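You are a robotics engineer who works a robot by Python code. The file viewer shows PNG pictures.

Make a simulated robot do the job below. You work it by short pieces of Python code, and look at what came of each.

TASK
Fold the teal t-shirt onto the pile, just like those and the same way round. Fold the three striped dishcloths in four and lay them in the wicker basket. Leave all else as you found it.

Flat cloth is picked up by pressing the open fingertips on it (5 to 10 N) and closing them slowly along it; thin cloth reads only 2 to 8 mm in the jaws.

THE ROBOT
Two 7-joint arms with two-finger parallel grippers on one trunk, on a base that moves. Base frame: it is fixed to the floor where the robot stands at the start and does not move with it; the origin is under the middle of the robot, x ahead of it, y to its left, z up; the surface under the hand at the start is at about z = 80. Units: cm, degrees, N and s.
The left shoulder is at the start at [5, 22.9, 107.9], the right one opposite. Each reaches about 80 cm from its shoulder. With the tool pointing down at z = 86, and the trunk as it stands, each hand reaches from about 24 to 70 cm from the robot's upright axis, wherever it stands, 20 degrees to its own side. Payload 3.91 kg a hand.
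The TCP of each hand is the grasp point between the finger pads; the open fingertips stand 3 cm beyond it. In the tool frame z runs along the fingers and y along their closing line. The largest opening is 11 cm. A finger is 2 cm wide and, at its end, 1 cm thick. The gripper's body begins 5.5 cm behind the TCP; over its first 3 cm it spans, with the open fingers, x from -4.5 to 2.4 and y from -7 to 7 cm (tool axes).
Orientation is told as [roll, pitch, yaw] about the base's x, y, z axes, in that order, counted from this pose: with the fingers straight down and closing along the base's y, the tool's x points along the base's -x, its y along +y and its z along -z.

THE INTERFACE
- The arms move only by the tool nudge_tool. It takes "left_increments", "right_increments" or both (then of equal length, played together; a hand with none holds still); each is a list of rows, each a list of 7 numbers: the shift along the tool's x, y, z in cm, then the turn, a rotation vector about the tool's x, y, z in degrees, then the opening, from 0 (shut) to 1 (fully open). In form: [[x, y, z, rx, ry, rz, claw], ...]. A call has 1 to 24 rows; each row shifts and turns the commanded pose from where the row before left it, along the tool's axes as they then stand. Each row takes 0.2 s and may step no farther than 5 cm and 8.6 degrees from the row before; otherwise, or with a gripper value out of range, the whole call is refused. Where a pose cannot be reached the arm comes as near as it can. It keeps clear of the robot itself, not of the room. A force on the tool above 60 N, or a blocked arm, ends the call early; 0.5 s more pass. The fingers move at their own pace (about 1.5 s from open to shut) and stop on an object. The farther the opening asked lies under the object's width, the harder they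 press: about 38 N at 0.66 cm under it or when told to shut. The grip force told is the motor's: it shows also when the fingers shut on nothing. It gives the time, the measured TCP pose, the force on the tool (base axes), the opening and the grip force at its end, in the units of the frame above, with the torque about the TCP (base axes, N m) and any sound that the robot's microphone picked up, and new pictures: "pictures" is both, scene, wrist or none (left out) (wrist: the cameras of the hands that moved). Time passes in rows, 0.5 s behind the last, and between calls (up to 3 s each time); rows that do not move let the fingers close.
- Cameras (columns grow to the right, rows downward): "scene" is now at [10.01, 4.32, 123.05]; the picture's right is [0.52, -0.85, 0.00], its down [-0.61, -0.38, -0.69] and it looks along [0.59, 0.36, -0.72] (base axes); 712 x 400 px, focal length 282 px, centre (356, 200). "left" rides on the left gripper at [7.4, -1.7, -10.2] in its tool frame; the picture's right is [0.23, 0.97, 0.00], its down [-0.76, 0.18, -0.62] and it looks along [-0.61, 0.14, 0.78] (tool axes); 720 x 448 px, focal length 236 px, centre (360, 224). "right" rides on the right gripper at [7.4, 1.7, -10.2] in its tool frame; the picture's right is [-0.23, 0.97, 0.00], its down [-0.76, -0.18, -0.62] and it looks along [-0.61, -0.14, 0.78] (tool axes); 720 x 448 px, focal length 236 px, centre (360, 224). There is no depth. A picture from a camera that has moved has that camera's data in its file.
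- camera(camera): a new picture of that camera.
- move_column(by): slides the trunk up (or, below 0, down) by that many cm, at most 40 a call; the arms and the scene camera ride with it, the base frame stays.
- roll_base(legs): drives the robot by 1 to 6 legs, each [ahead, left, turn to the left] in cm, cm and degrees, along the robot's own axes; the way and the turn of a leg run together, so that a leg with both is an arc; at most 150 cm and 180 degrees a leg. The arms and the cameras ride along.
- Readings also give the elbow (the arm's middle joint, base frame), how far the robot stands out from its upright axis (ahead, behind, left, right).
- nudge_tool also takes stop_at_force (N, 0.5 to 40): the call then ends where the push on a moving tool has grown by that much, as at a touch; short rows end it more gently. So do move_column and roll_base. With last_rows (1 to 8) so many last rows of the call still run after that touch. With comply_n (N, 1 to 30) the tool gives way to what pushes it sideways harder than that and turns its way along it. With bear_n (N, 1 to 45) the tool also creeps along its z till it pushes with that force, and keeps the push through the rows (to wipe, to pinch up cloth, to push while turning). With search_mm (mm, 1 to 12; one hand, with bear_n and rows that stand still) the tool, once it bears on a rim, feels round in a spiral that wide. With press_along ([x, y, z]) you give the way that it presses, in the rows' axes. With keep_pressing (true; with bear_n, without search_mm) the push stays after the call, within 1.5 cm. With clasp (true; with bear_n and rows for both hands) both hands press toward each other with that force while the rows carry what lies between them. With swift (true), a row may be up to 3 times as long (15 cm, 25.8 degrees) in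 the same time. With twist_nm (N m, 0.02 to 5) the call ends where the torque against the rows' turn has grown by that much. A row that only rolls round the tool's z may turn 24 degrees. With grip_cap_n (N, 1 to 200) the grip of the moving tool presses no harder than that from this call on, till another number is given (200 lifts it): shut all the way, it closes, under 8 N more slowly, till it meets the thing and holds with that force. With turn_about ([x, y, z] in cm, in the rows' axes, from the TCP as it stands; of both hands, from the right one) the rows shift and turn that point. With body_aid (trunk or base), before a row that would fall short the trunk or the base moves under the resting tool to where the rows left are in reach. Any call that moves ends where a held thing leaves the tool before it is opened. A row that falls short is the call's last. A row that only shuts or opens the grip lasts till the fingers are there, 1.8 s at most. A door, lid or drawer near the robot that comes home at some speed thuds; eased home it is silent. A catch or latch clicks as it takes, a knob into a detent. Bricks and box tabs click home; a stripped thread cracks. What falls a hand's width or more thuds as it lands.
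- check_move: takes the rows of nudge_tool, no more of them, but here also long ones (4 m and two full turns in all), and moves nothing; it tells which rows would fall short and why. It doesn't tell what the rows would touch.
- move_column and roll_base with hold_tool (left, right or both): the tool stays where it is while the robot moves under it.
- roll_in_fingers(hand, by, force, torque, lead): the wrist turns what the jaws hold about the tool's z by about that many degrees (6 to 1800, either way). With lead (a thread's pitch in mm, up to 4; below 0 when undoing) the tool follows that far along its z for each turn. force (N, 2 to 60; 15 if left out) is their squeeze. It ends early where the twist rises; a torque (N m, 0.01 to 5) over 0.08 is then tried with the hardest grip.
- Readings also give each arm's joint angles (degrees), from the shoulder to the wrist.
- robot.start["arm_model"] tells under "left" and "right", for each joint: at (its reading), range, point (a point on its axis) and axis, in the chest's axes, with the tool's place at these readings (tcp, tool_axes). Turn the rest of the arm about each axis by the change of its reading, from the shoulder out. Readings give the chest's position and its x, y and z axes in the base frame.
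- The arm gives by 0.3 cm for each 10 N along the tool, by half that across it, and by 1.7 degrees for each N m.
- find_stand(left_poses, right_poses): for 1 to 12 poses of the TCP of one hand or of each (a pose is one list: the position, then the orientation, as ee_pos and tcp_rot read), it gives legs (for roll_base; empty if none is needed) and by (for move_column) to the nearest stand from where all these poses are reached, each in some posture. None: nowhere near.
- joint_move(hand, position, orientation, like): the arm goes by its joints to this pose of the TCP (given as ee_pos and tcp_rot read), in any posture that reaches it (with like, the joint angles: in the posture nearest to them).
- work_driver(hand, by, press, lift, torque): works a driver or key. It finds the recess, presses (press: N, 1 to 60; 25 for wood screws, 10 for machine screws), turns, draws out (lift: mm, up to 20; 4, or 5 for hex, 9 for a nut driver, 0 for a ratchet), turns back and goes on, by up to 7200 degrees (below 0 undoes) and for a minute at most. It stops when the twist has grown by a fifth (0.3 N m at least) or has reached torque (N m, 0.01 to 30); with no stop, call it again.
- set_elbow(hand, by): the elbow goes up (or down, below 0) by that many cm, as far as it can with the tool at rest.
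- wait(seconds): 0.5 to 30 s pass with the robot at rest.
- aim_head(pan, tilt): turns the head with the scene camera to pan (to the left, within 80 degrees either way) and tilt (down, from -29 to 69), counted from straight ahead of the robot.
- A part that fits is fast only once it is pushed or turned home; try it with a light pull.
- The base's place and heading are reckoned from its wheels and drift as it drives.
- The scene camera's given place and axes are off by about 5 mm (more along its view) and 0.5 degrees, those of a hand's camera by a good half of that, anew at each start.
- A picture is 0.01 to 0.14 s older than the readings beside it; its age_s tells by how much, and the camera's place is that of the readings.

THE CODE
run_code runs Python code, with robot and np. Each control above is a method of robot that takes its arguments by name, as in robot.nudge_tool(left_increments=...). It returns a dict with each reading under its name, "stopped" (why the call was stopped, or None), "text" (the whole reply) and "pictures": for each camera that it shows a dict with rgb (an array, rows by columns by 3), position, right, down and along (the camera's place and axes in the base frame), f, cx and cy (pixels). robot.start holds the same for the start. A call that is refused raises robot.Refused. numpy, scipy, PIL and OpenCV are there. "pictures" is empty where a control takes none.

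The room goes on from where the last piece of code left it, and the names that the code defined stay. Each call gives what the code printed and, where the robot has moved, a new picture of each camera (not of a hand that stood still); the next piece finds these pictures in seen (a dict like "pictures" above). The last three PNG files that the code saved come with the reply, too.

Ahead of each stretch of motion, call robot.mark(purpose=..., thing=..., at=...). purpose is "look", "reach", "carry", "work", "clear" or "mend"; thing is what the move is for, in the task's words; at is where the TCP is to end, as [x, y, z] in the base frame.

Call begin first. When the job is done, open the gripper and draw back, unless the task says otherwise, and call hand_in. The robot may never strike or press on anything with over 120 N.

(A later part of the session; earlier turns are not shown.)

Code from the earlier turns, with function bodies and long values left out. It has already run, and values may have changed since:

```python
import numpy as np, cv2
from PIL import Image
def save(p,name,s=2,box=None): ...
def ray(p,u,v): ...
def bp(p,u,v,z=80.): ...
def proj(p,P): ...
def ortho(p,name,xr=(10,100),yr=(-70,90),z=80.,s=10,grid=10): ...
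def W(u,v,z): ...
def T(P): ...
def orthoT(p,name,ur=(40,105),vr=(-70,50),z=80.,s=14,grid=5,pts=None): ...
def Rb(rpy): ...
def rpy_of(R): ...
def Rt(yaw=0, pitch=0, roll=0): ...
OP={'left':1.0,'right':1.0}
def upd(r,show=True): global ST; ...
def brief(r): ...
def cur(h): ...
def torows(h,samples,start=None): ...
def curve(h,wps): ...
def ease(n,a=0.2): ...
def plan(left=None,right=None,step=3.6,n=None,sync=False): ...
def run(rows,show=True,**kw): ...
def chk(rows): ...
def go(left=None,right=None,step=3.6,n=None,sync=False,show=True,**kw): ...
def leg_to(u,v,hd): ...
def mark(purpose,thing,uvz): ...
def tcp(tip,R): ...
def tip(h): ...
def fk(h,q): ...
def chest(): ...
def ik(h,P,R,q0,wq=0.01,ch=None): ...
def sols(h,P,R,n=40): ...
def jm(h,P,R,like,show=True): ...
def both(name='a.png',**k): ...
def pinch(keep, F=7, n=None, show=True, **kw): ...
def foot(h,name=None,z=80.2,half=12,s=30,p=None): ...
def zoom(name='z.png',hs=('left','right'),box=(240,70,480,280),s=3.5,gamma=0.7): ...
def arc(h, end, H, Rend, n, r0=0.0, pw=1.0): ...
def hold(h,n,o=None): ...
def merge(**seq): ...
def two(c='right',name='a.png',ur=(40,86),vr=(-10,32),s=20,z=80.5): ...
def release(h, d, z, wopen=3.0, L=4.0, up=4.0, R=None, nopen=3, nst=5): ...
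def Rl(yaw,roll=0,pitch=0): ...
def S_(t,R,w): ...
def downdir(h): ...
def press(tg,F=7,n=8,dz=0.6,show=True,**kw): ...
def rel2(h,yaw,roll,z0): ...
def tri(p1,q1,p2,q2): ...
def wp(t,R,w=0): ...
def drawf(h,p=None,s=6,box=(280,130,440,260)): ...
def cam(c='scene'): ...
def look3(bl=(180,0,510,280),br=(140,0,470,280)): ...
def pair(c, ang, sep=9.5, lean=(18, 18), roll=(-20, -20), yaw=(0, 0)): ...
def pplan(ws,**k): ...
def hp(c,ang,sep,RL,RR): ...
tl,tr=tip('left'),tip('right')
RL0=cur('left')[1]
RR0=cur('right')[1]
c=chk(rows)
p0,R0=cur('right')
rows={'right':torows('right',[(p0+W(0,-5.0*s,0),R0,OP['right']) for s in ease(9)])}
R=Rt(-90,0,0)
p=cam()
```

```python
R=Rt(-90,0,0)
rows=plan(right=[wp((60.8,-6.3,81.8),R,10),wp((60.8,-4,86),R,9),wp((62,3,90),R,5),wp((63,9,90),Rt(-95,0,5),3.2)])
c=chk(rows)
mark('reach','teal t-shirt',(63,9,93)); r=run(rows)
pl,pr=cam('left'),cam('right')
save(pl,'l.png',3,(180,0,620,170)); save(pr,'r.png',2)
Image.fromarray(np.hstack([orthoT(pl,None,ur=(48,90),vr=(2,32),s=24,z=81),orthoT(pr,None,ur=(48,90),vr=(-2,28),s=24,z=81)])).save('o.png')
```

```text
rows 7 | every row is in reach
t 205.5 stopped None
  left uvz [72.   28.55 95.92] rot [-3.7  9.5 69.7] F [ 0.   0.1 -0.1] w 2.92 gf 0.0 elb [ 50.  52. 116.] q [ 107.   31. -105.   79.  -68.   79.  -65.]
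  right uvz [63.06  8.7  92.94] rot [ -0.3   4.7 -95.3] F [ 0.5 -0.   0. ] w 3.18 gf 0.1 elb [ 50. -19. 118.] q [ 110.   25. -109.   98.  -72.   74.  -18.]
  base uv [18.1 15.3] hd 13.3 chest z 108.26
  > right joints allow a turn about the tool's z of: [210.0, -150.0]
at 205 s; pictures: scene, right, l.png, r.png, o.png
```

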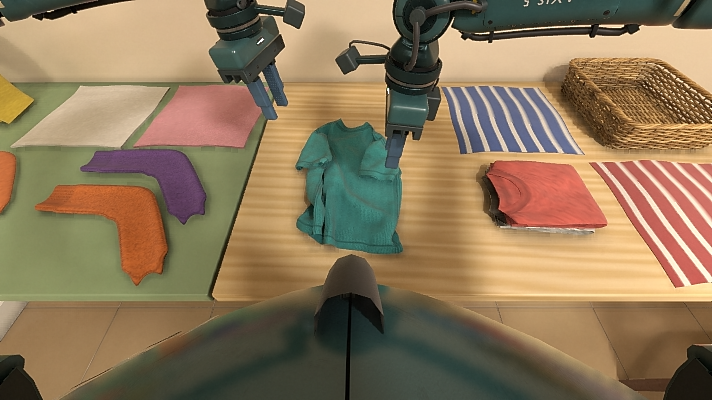

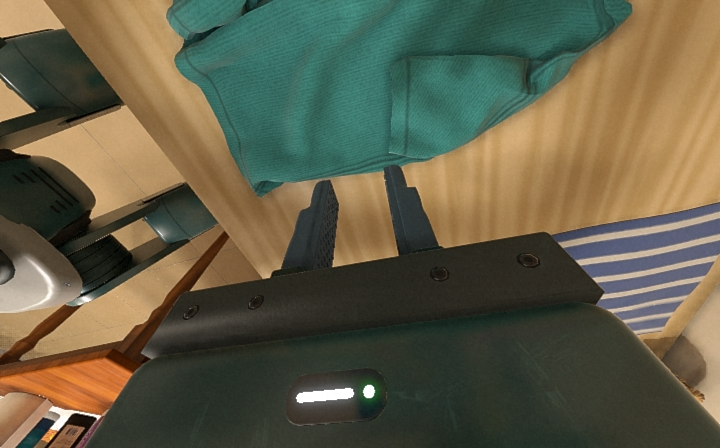

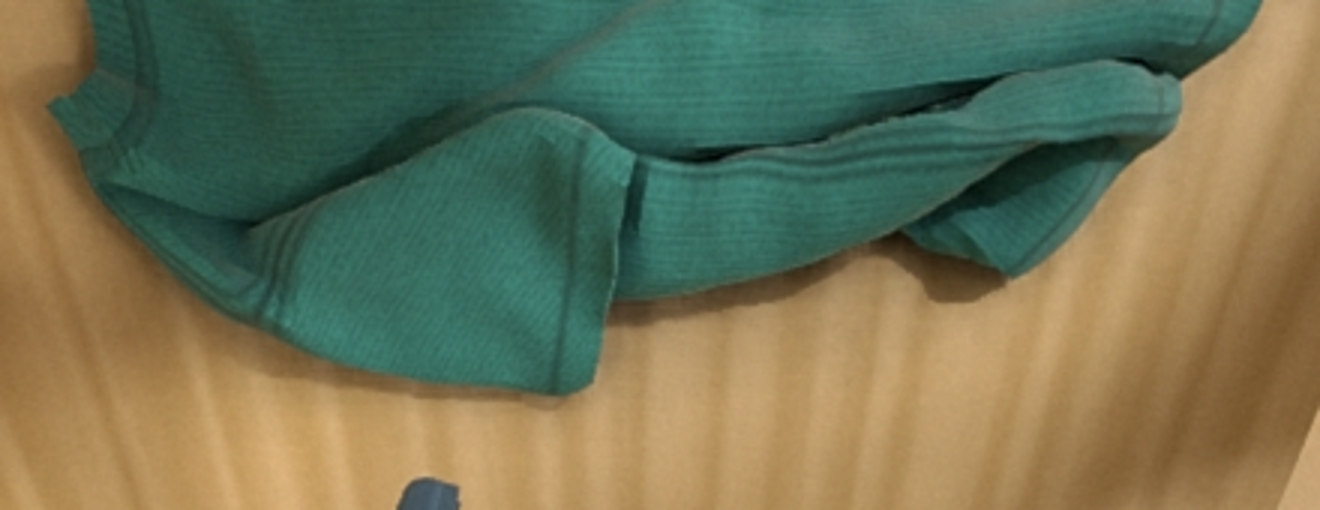

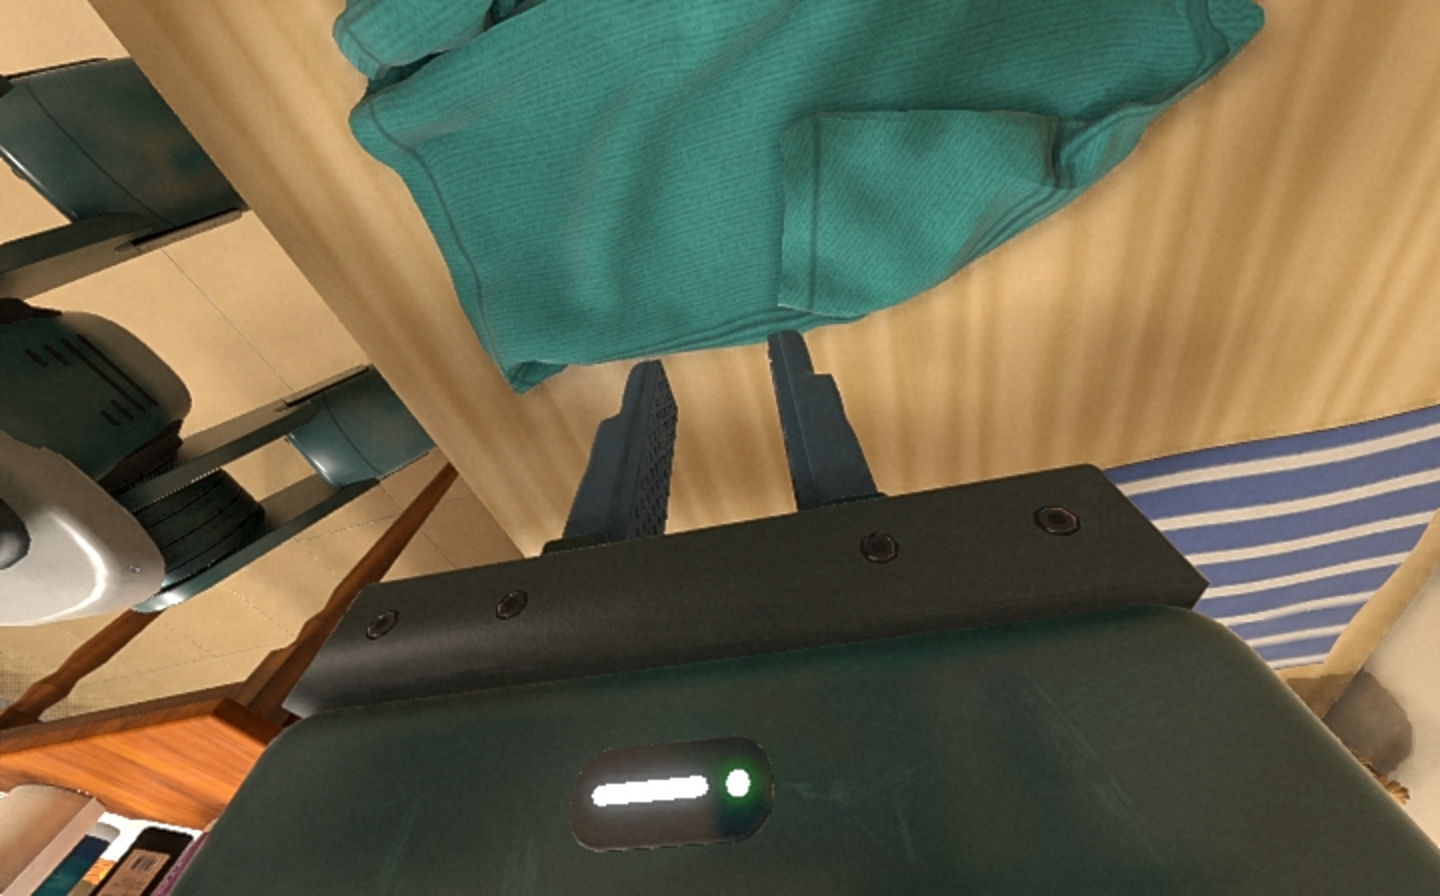

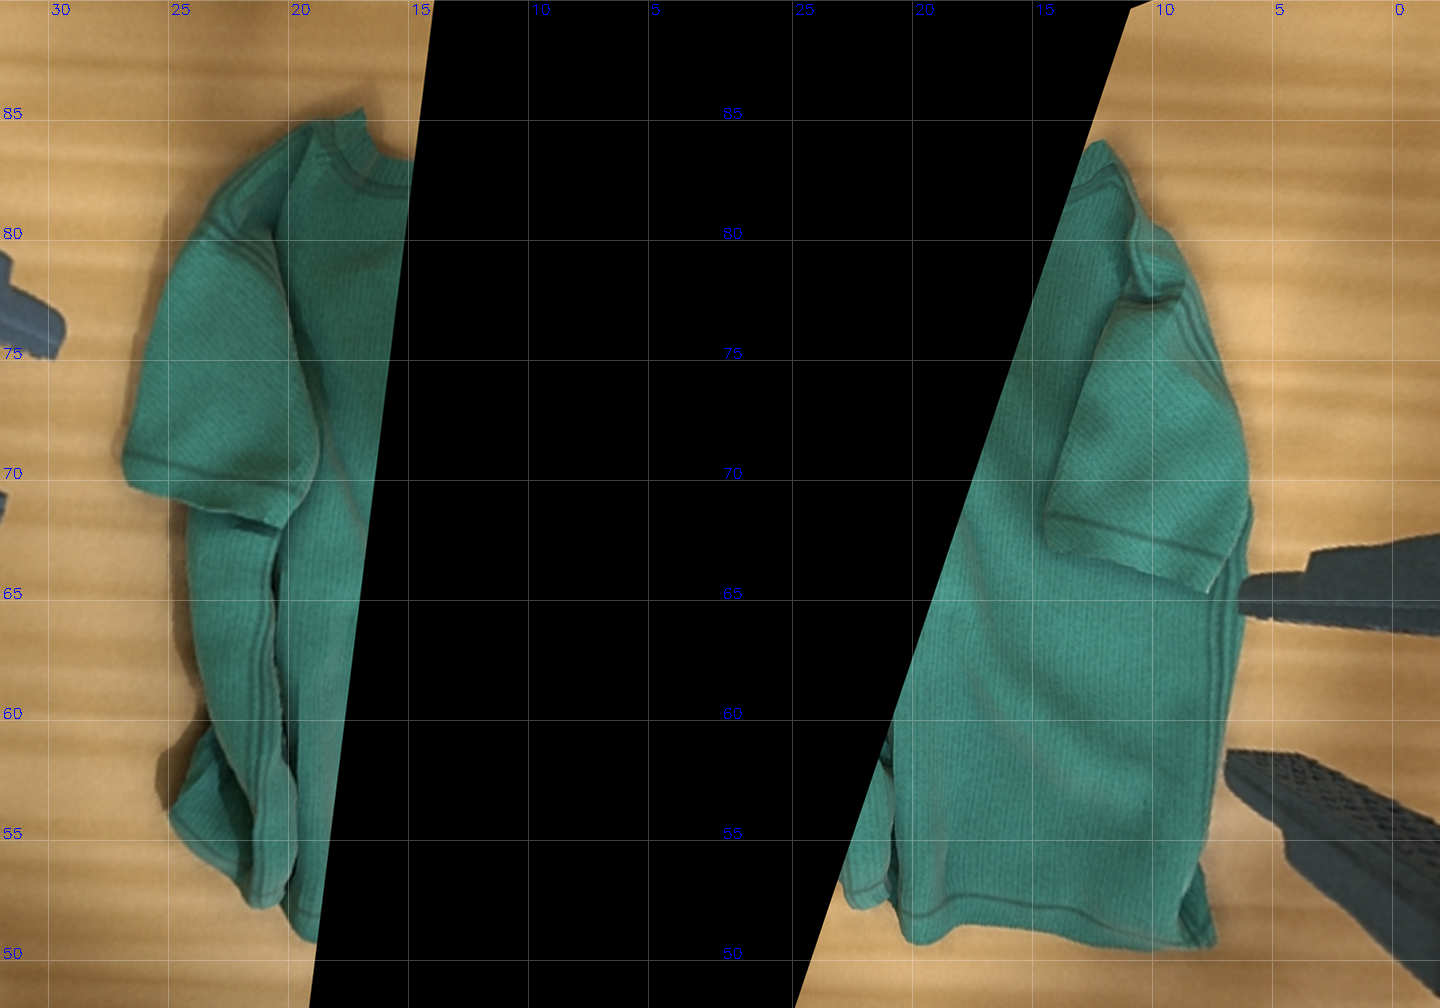

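```python
RL=Rt(90,0,-20); RR=Rt(-90,0,20)
rows=plan(left=[wp((62,26,91),Rt(82,0,-16),3),wp((52.2,22.5,86),RL,3)],right=[wp((56,7.5,88.5),Rt(-92,0,15),3),wp((51,7.5,85),RR,3)])
c=chk(rows)
mark('reach','teal t-shirt',(52,23,89)); r=run(rows)
pl,pr,ps=cam('left'),cam('right'),cam()
Image.fromarray(np.hstack([drawf('left',pl,s=3.2,box=(240,20,480,240)),drawf('right',pr,s=3.2,box=(240,20,480,240))])).save('a.png')
Image.fromarray(np.hstack([orthoT(pl,None,ur=(46,64),vr=(12,30),s=40,z=81,grid=2),orthoT(pr,None,ur=(46,64),vr=(0,18),s=40,z=80.5,grid=2)])).save('o.png')
save(ps,'s.png',8,(285,180,425,275))
```

```text
rows 8 | every row is in reach
t 207.6 stopped None
  left uvz [52.18 23.56 88.82] rot [ 0.3 20.  90.3] F [-0.1 -0.1  0.2] w 2.92 gf 0.0 elb [ 46.  58. 114.] q [ 106.   45. -111.  128.  -83.   56.  -10.]
  right uvz [50.97  6.39 87.75] rot [ -0.1  20.3 -89.8] F [ 0.2  0.5 -0.2] w 3.18 gf 0.1 elb [ 45. -29. 113.] q [ 105.   45. -112.  130.  -86.   55.  -10.]
  base uv [18.1 15.3] hd 13.3 chest z 108.21
  > left joints allow a turn about the tool's z of: [160.0, -200.0]
  > right joints allow a turn about the tool's z of: [180.0, -160.0]
at 208 s; pictures: scene, right, left, a.png, o.png, s.png
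```

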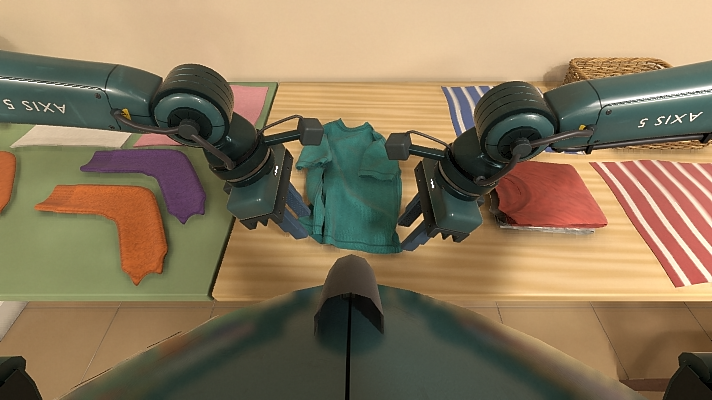

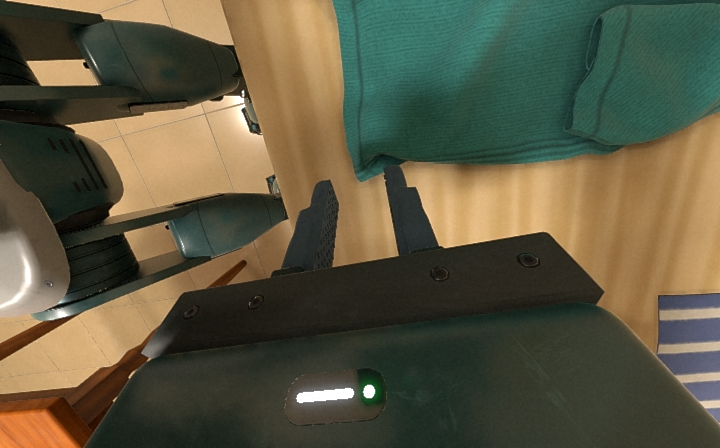

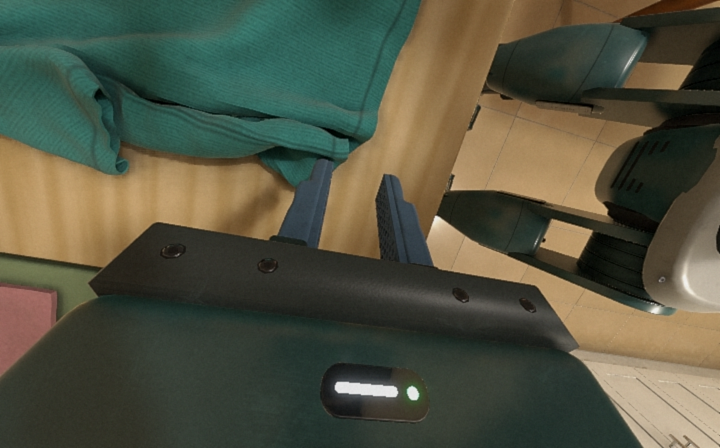

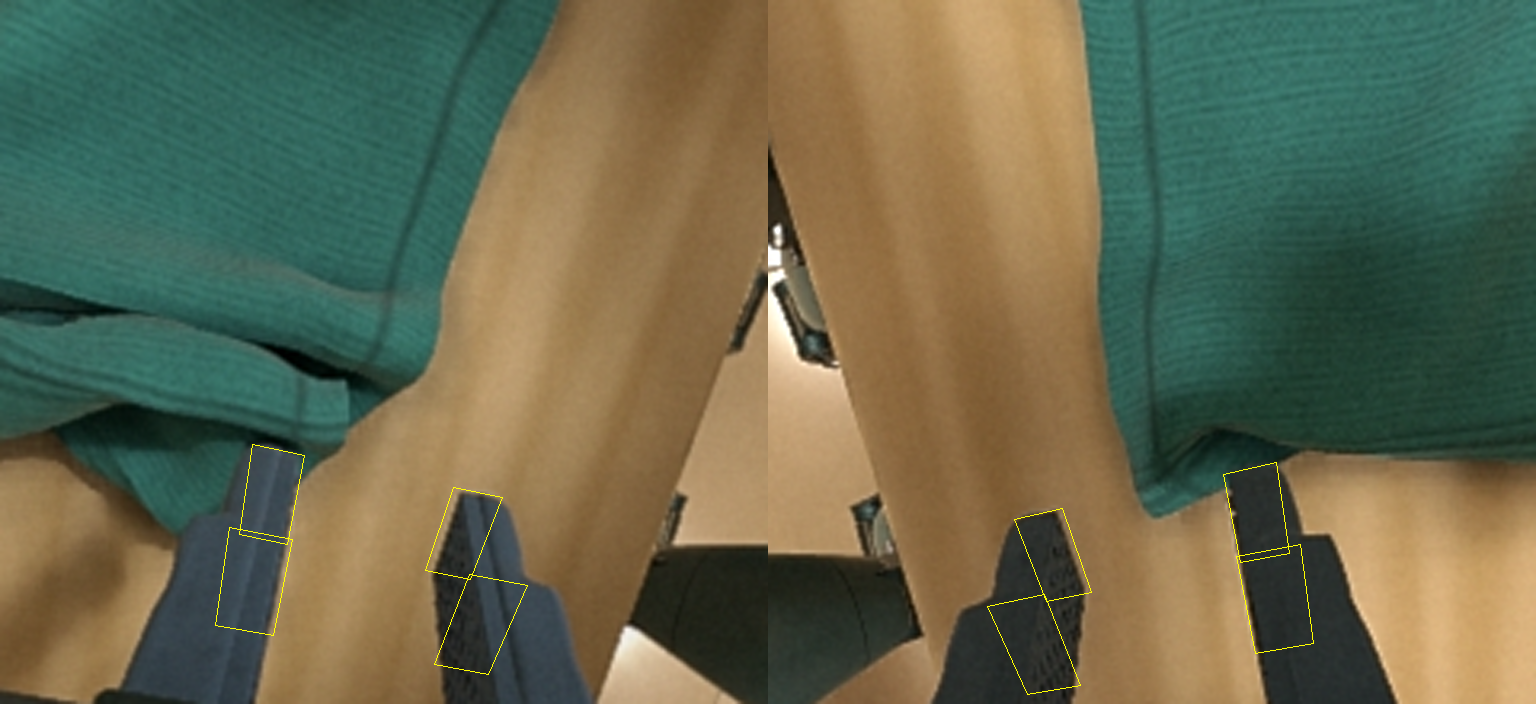

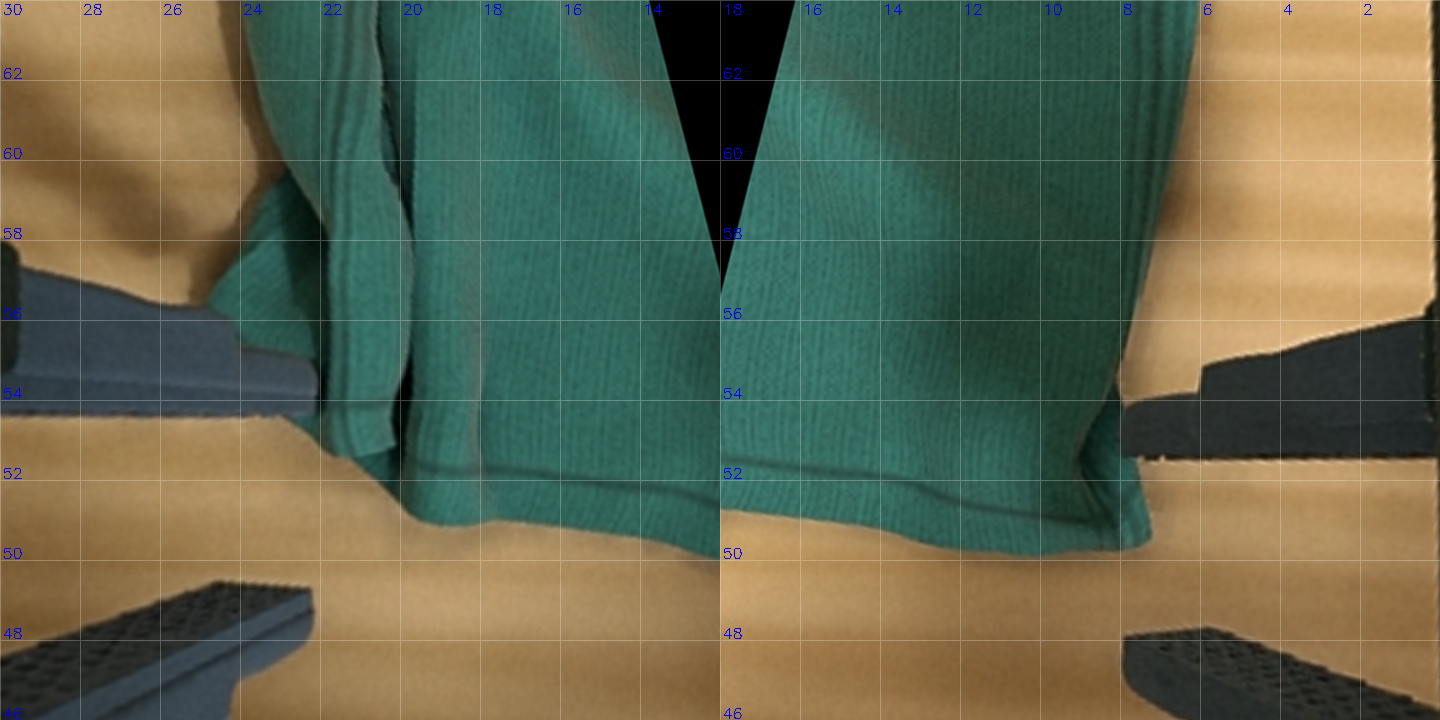

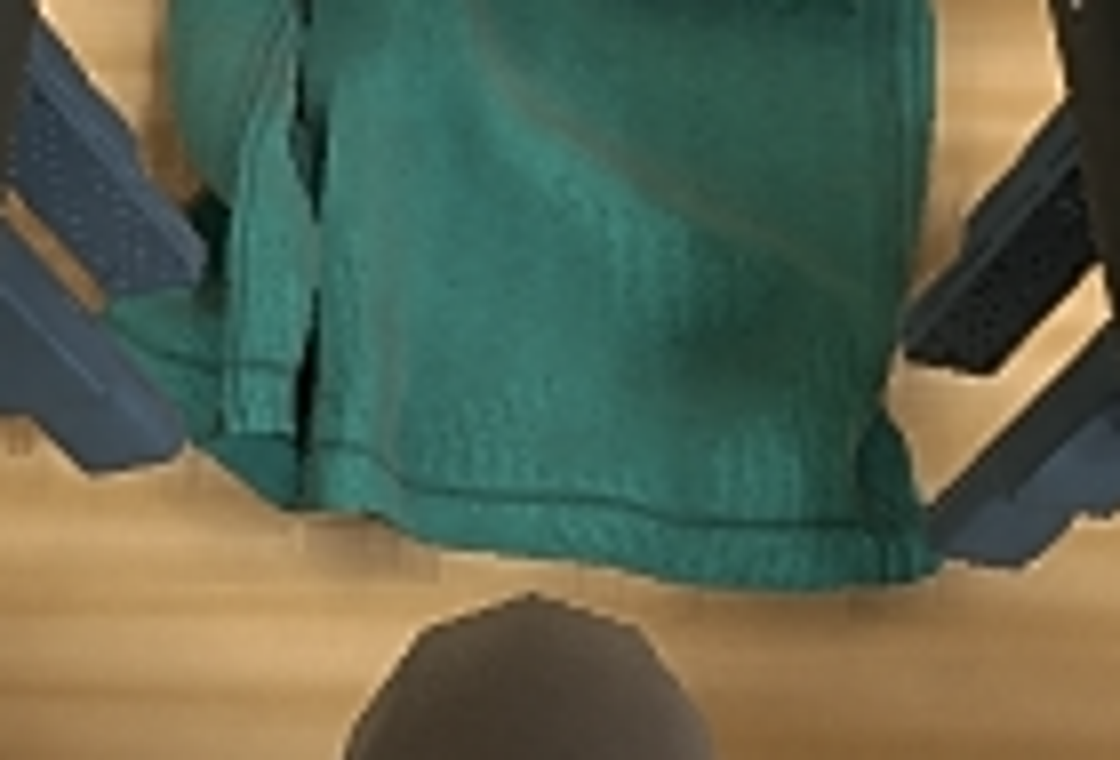

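```python
print(tri(pl,(348.4,139),ps,(285+293/8,180+434/8)))
print(tri(pl,(348,158),ps,(285+228/8,180+434/8)))
print(tri(pl,(240+372/3.2,20+365/3.2),ps,(285+312/8,180+442/8)))
print(tri(pr,(240+(1158-768)/3.2,20+517/3.2),ps,(285+938/8,180+572/8)))
print(T(pl['position']),T(ps['position']),T(pr['position']))
```

```text
(array([52.9, 20.4, 82.5]), 0.49)
(array([52.7, 21.7, 82.8]), 0.44)
(array([52.4, 19.9, 82.9]), 0.49)
(array([50.6,  7.2, 80.4]), 0.05)
[ 53.97086236  20.12094472 100.96      ] [ 28.57566656  15.15715279 122.51      ] [52.74052952  9.68870713 99.96      ]
at 208 s; pictures: none, as the robot has not moved
```

```python
RL=Rt(90,-2,-18); RR=Rt(-90,-3,18)
mark('reach','teal t-shirt',(53.3,22.3,84.5))
rows=plan(left=[wp((53.1,21.6,83.6),RL,3),wp((53.3,21.5,81.6),RL,3)],right=[wp((51.3,8.1,83),RR,3),wp((51.3,8.3,81.1),RR,3)],n=5)
r=run(rows,False)
rows={'left':torows('left',[S_((53.3+1.3*s,21.5,81.6),RL,3*(1-s)) for s in (0.15,0.3,0.45,0.6,0.75,0.9,1,1)])}
r=run(rows,False)
r=press({'right':None},F=6,n=5,dz=0.5,show=False); print(tip('right'))
r=pinch({'right':(1,0)},F=6); print(tip('left'),tip('right'))
zoom('z.png')
```

```text
[51.39486337  8.37690386 80.49939428]
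t 218.7 stopped None
  left uvz [54.46 22.44 84.46] rot [-2.2 18.1 89.4] F [ 0.  -0.2  0.2] w 0.0 gf 15.8 elb [ 48.  56. 113.] q [ 102.   39. -115.  123.  -91.   52.   -8.]
  right uvz [52.5   7.56 83.28] rot [  3.5  17.9 -89. ] F [-1.  -0.6  5.6] w 0.26 gf 15.6 elb [ 47. -26. 112.] q [ 100.   39. -116.  127.  -98.   52.   -3.]
  base uv [18.1 15.3] hd 13.3 chest z 108.21
  > right joints allow a turn about the tool's z of: [180.0, -170.0]
[54.56229493 21.50982136 81.61055463] [52.66639331  8.48734823 80.43054153]
at 219 s; pictures: scene, right, left, z.png
```

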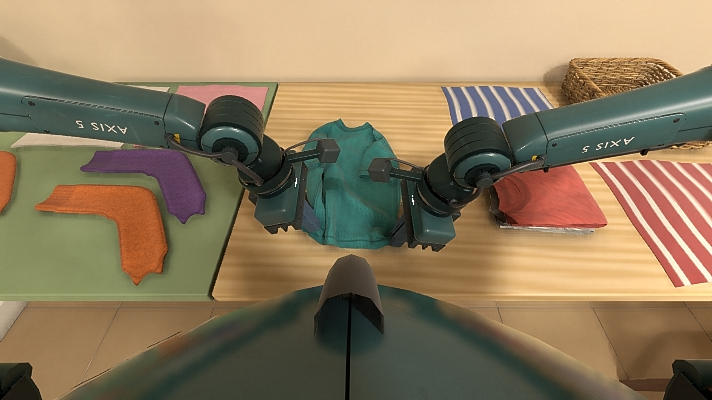

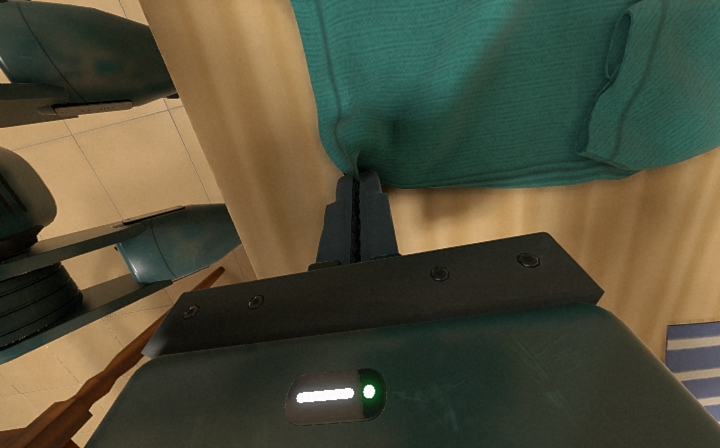

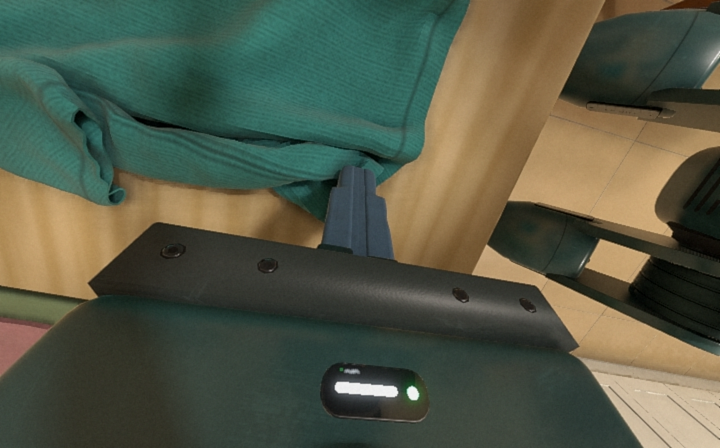

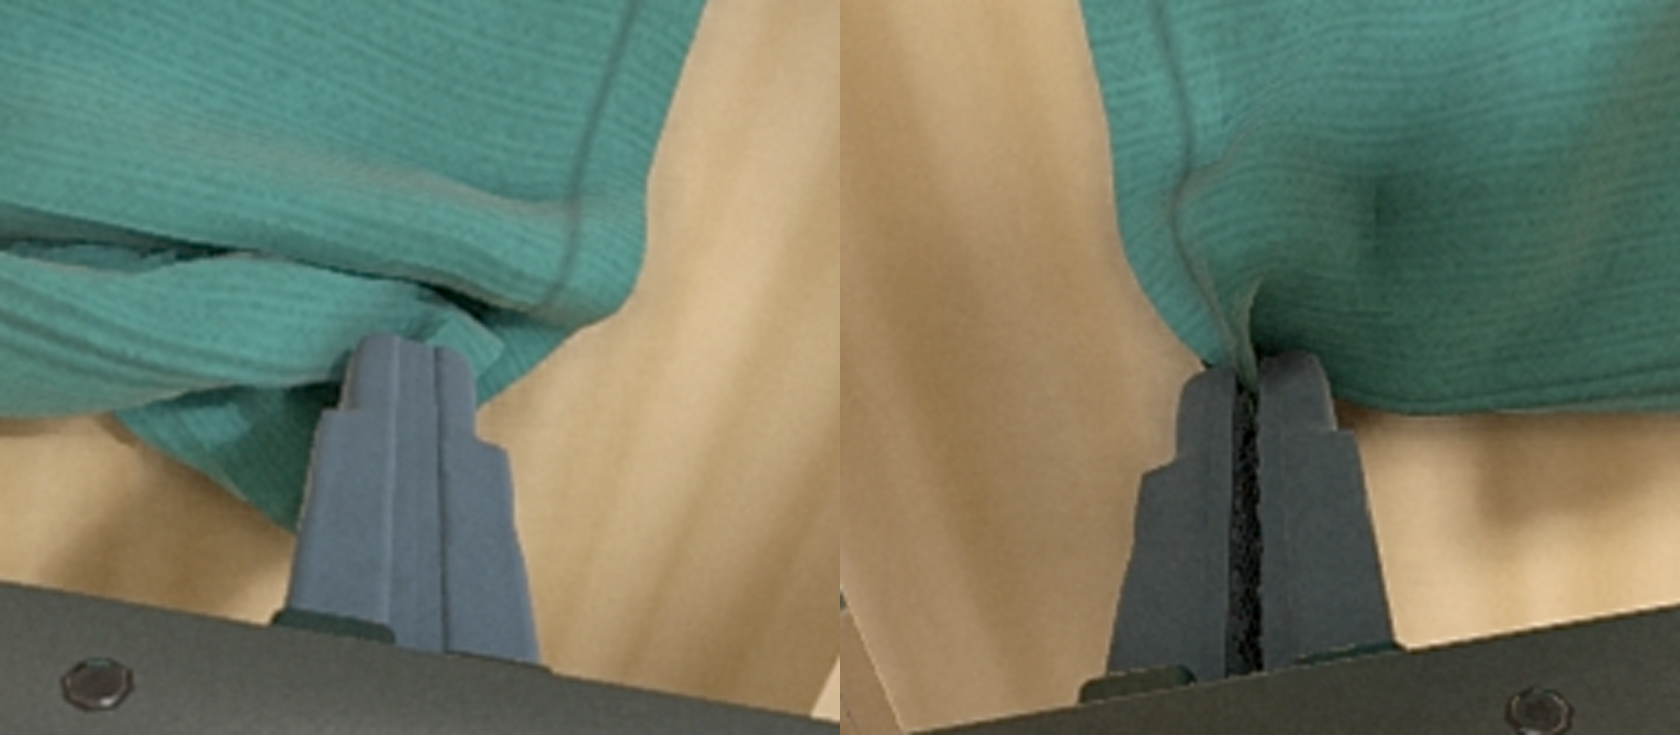

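```python
mark('mend','teal t-shirt',(53,27.5,83.8))
RL=Rt(90,0,-12)
rows=plan(left=[wp((53.8,21.2,81.5),Rt(90,0,-15),1.6),wp((53.1,21.0,81.1),RL,3)],right=[wp((52,7.3,81.6),RR,0),wp((50.5,4.5,81.6),RR,0)],n=5)
r=run(rows)
rows={'left':torows('left',[S_((53.1,21+6.0*s,81.1-0.35*min(1,2*s)),RL,3) for s in ease(8)])}
r=run(rows); print(tip('left'),tip('right'))
zoom('z.png'); save(cam(),'s.png',6,(255,110,445,275))
```

```text
t 220.1 stopped None
  left uvz [53.08 21.68 84.02] rot [-0.2 11.9 90. ] F [ 0.  -0.2  0.1] w 2.96 gf 0.1 elb [ 50.  53. 113.] q [ 103.   34. -115.  122.  -90.   57.   -3.]
  right uvz [50.32  3.59 84.3 ] rot [  3.1  17.9 -89.2] F [ 0.5  0.4 -0.3] w 0.26 gf 16.2 elb [ 44. -30. 112.] q [ 103.   49. -117.  133.  -97.   53.   -7.]
  base uv [18.1 15.3] hd 13.3 chest z 108.21
  > left joints allow a turn about the tool's z of: [160.0, -170.0]
  > right joints allow a turn about the tool's z of: [180.0, -160.0]
t 222.0 stopped None
  left uvz [53.06 27.62 83.7 ] rot [ 0.2 12.1 90.2] F [-0.1 -0.4  0.3] w 2.96 gf 0.1 elb [ 46.  59. 113.] q [ 105.   45. -119.  126.  -90.   57.  -12.]
  right uvz [50.32  3.62 84.29] rot [  3.   17.8 -89.2] F [ 0.4  0.4 -0.3] w 0.26 gf 15.9 elb [ 44. -30. 112.] q [ 103.   49. -117.  133.  -97.   53.   -7.]
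  base uv [18.1 15.3] hd 13.3 chest z 108.17
  > left joints allow a turn about the tool's z of: [160.0, -180.0]
[53.05075569 26.99553709 80.76666816] [50.46564021  4.54171703 81.4375264 ]
at 222 s; pictures: scene, right, left, z.png, s.png
```

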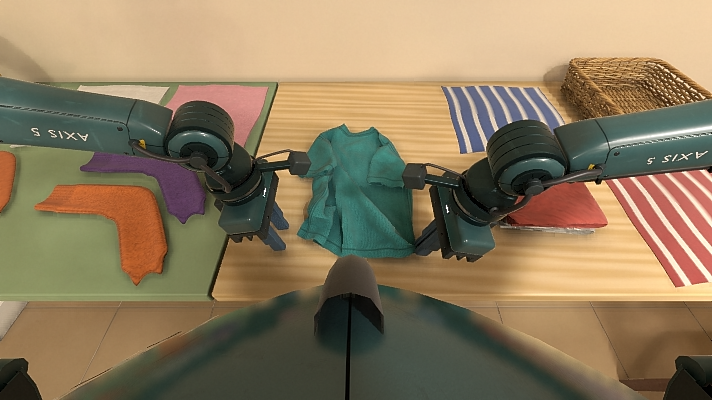

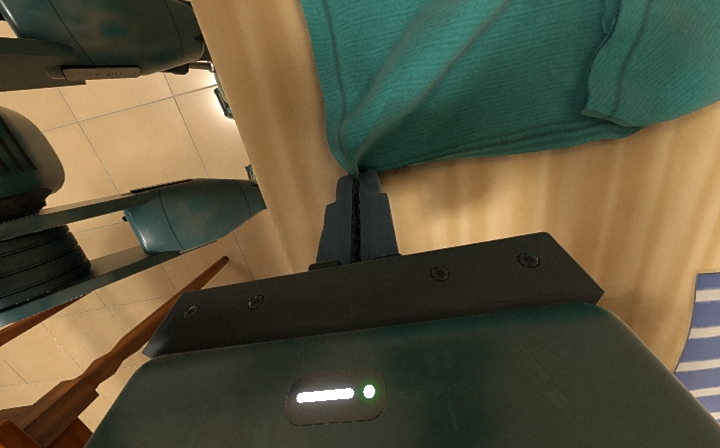

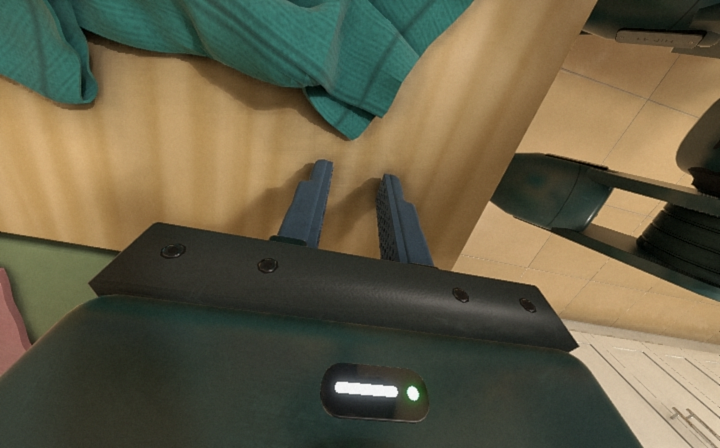

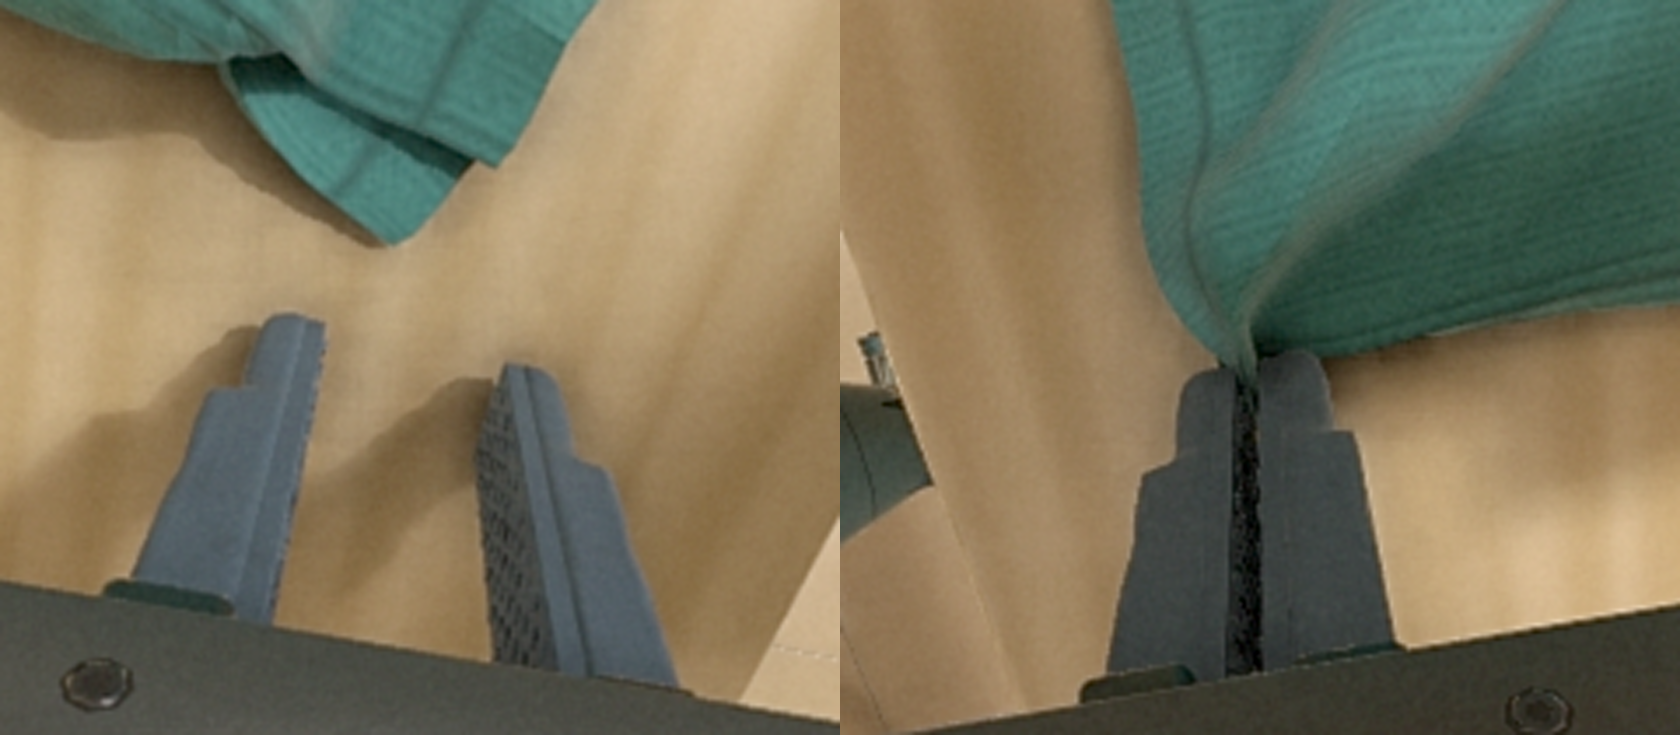

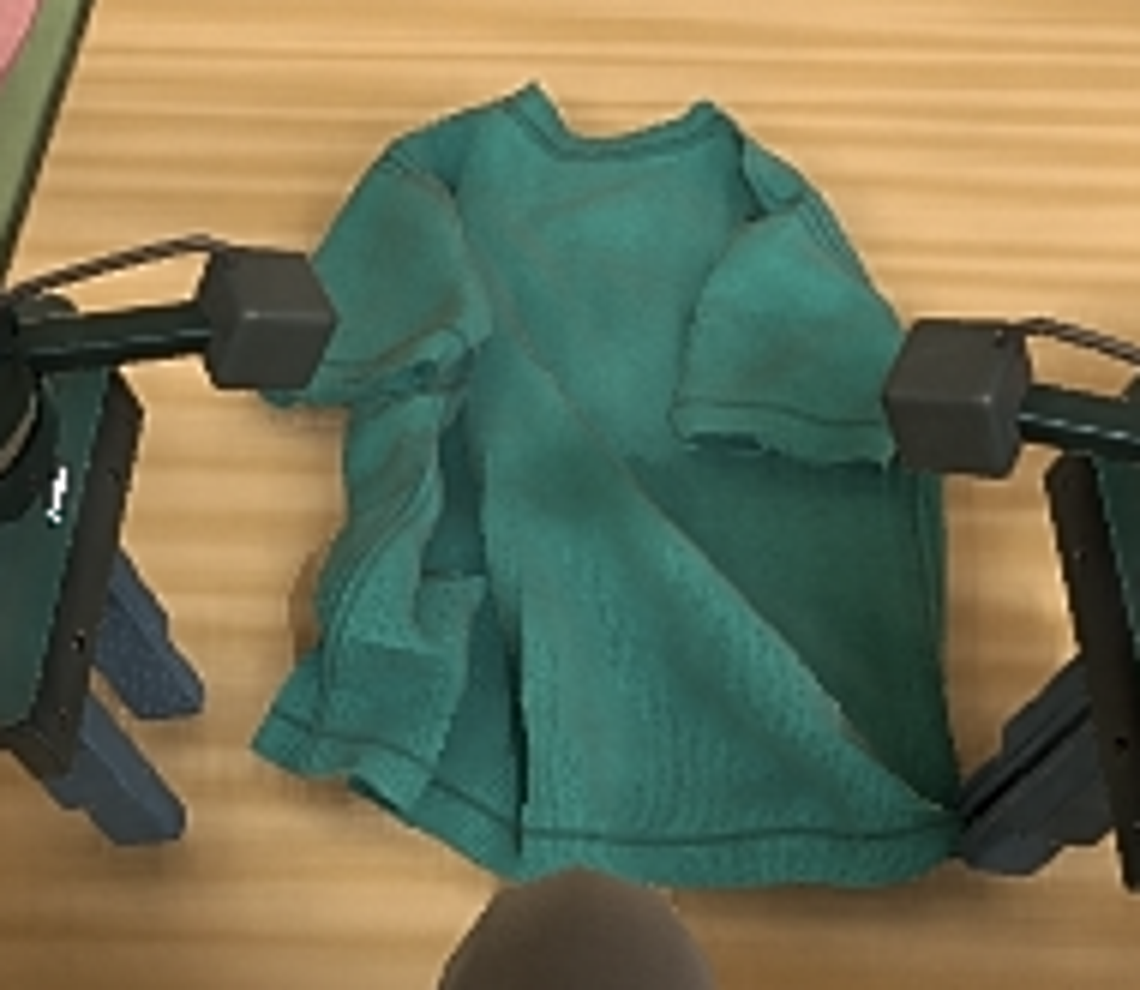

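```python
pl=cam('left'); ps=cam()
Image.fromarray(np.hstack([orthoT(pl,None,ur=(46,72),vr=(14,32),s=34,z=80.8,grid=2),orthoT(ps,None,ur=(46,72),vr=(14,32),s=34,z=80.8,grid=2)])).save('o.png')
print(tri(pl,(240+498/3.5,70+165/3.5),ps,(255+312/6,110+778/6)),tri(pl,(240+395/3.5,70+245/3.5),ps,(255+252/6,110+745/6)))
```

```text
(array([52.5, 23. , 81.4]), 0.15) (array([53.7, 24.7, 81.1]), 0.46)
at 222 s; pictures: o.png
```

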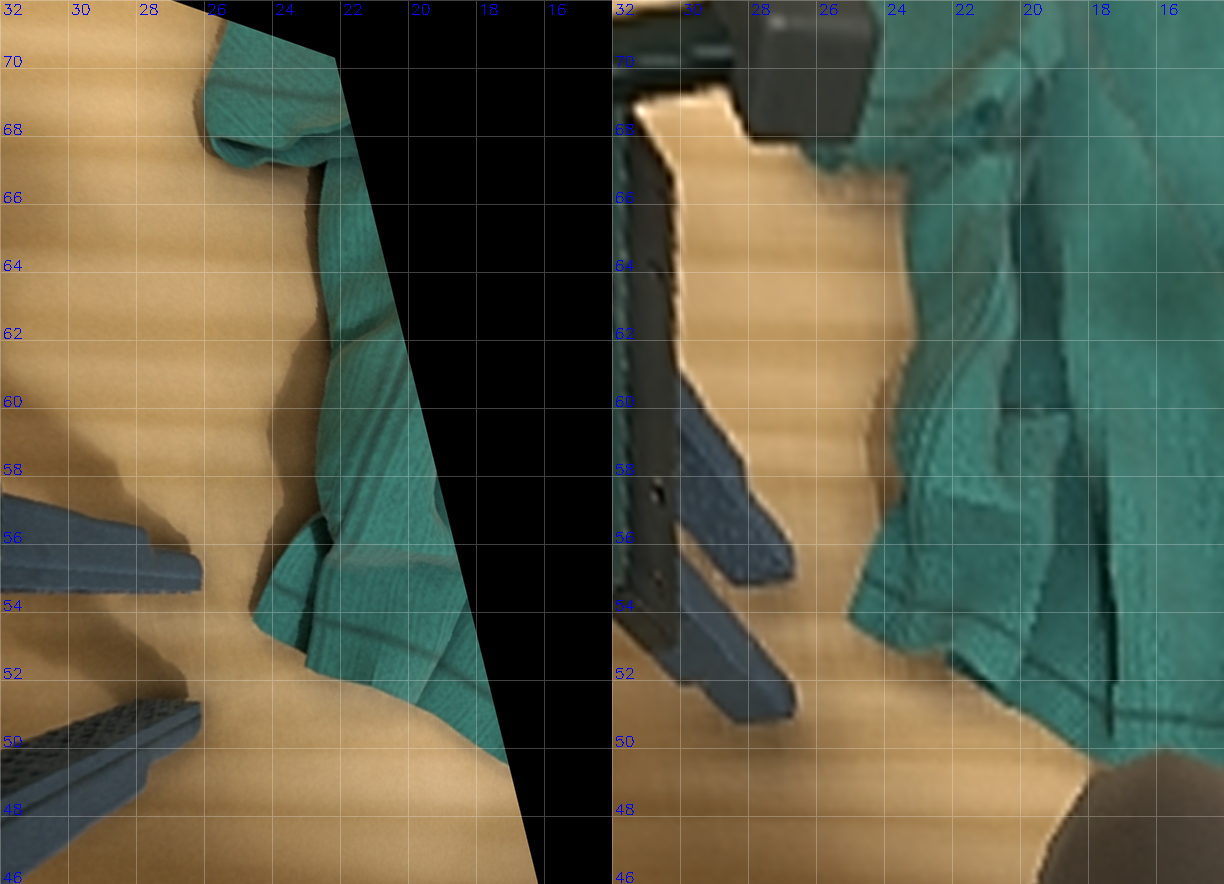

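```python
mark('mend','teal t-shirt',(51.5,29.3,83.5))
RL=Rt(90,0,-3)
r=go(left=[wp((53.4,25.6,82.2),Rt(90,0,-8),2),wp((54,22.8,82.6),RL,0.6),wp((54,22.1,81.3),RL,0.3)],n=6,show=False)
r=press({'left':None},F=3,n=4,dz=0.4,show=False); print(tip('left'),T(r['left_force']))
p0,R0=cur('left')
rows={'left':torows('left',[(p0+W(-2.3*s,7.0*s,-0.3*s),R0,OP['left']) for s in ease(11)])}
r=run(rows,bear_n=3); print(tip('left'),tip('right'))
zoom('z.png'); save(cam(),'s.png',6,(255,110,445,275))
```

```text
[54.01597316 22.10274911 80.51439455] [-0.04864519  0.21825133  0.9       ]
t 227.4 stopped None
  left uvz [51.76 29.1  83.36] rot [-0.3  3.4 89.9] F [ 0.7 -2.1  5.2] w 0.26 gf 0.1 elb [ 47.  58. 114.] q [ 106.   42. -120.  128.  -92.   64.   -6.]
  right uvz [50.31  3.63 84.27] rot [  3.   17.9 -89.2] F [ 0.5  1.7 -0.3] w 0.26 gf 15.8 elb [ 44. -30. 112.] q [ 103.   49. -117.  133.  -97.   53.   -7.]
  base uv [18.1 15.3] hd 13.3 chest z 108.17
  > left joints allow a turn about the tool's z of: [160.0, -180.0]
[51.77350327 28.92512252 80.36532157] [50.45586776  4.54911287 81.41912917]
at 228 s; pictures: scene, left, z.png, s.png
```

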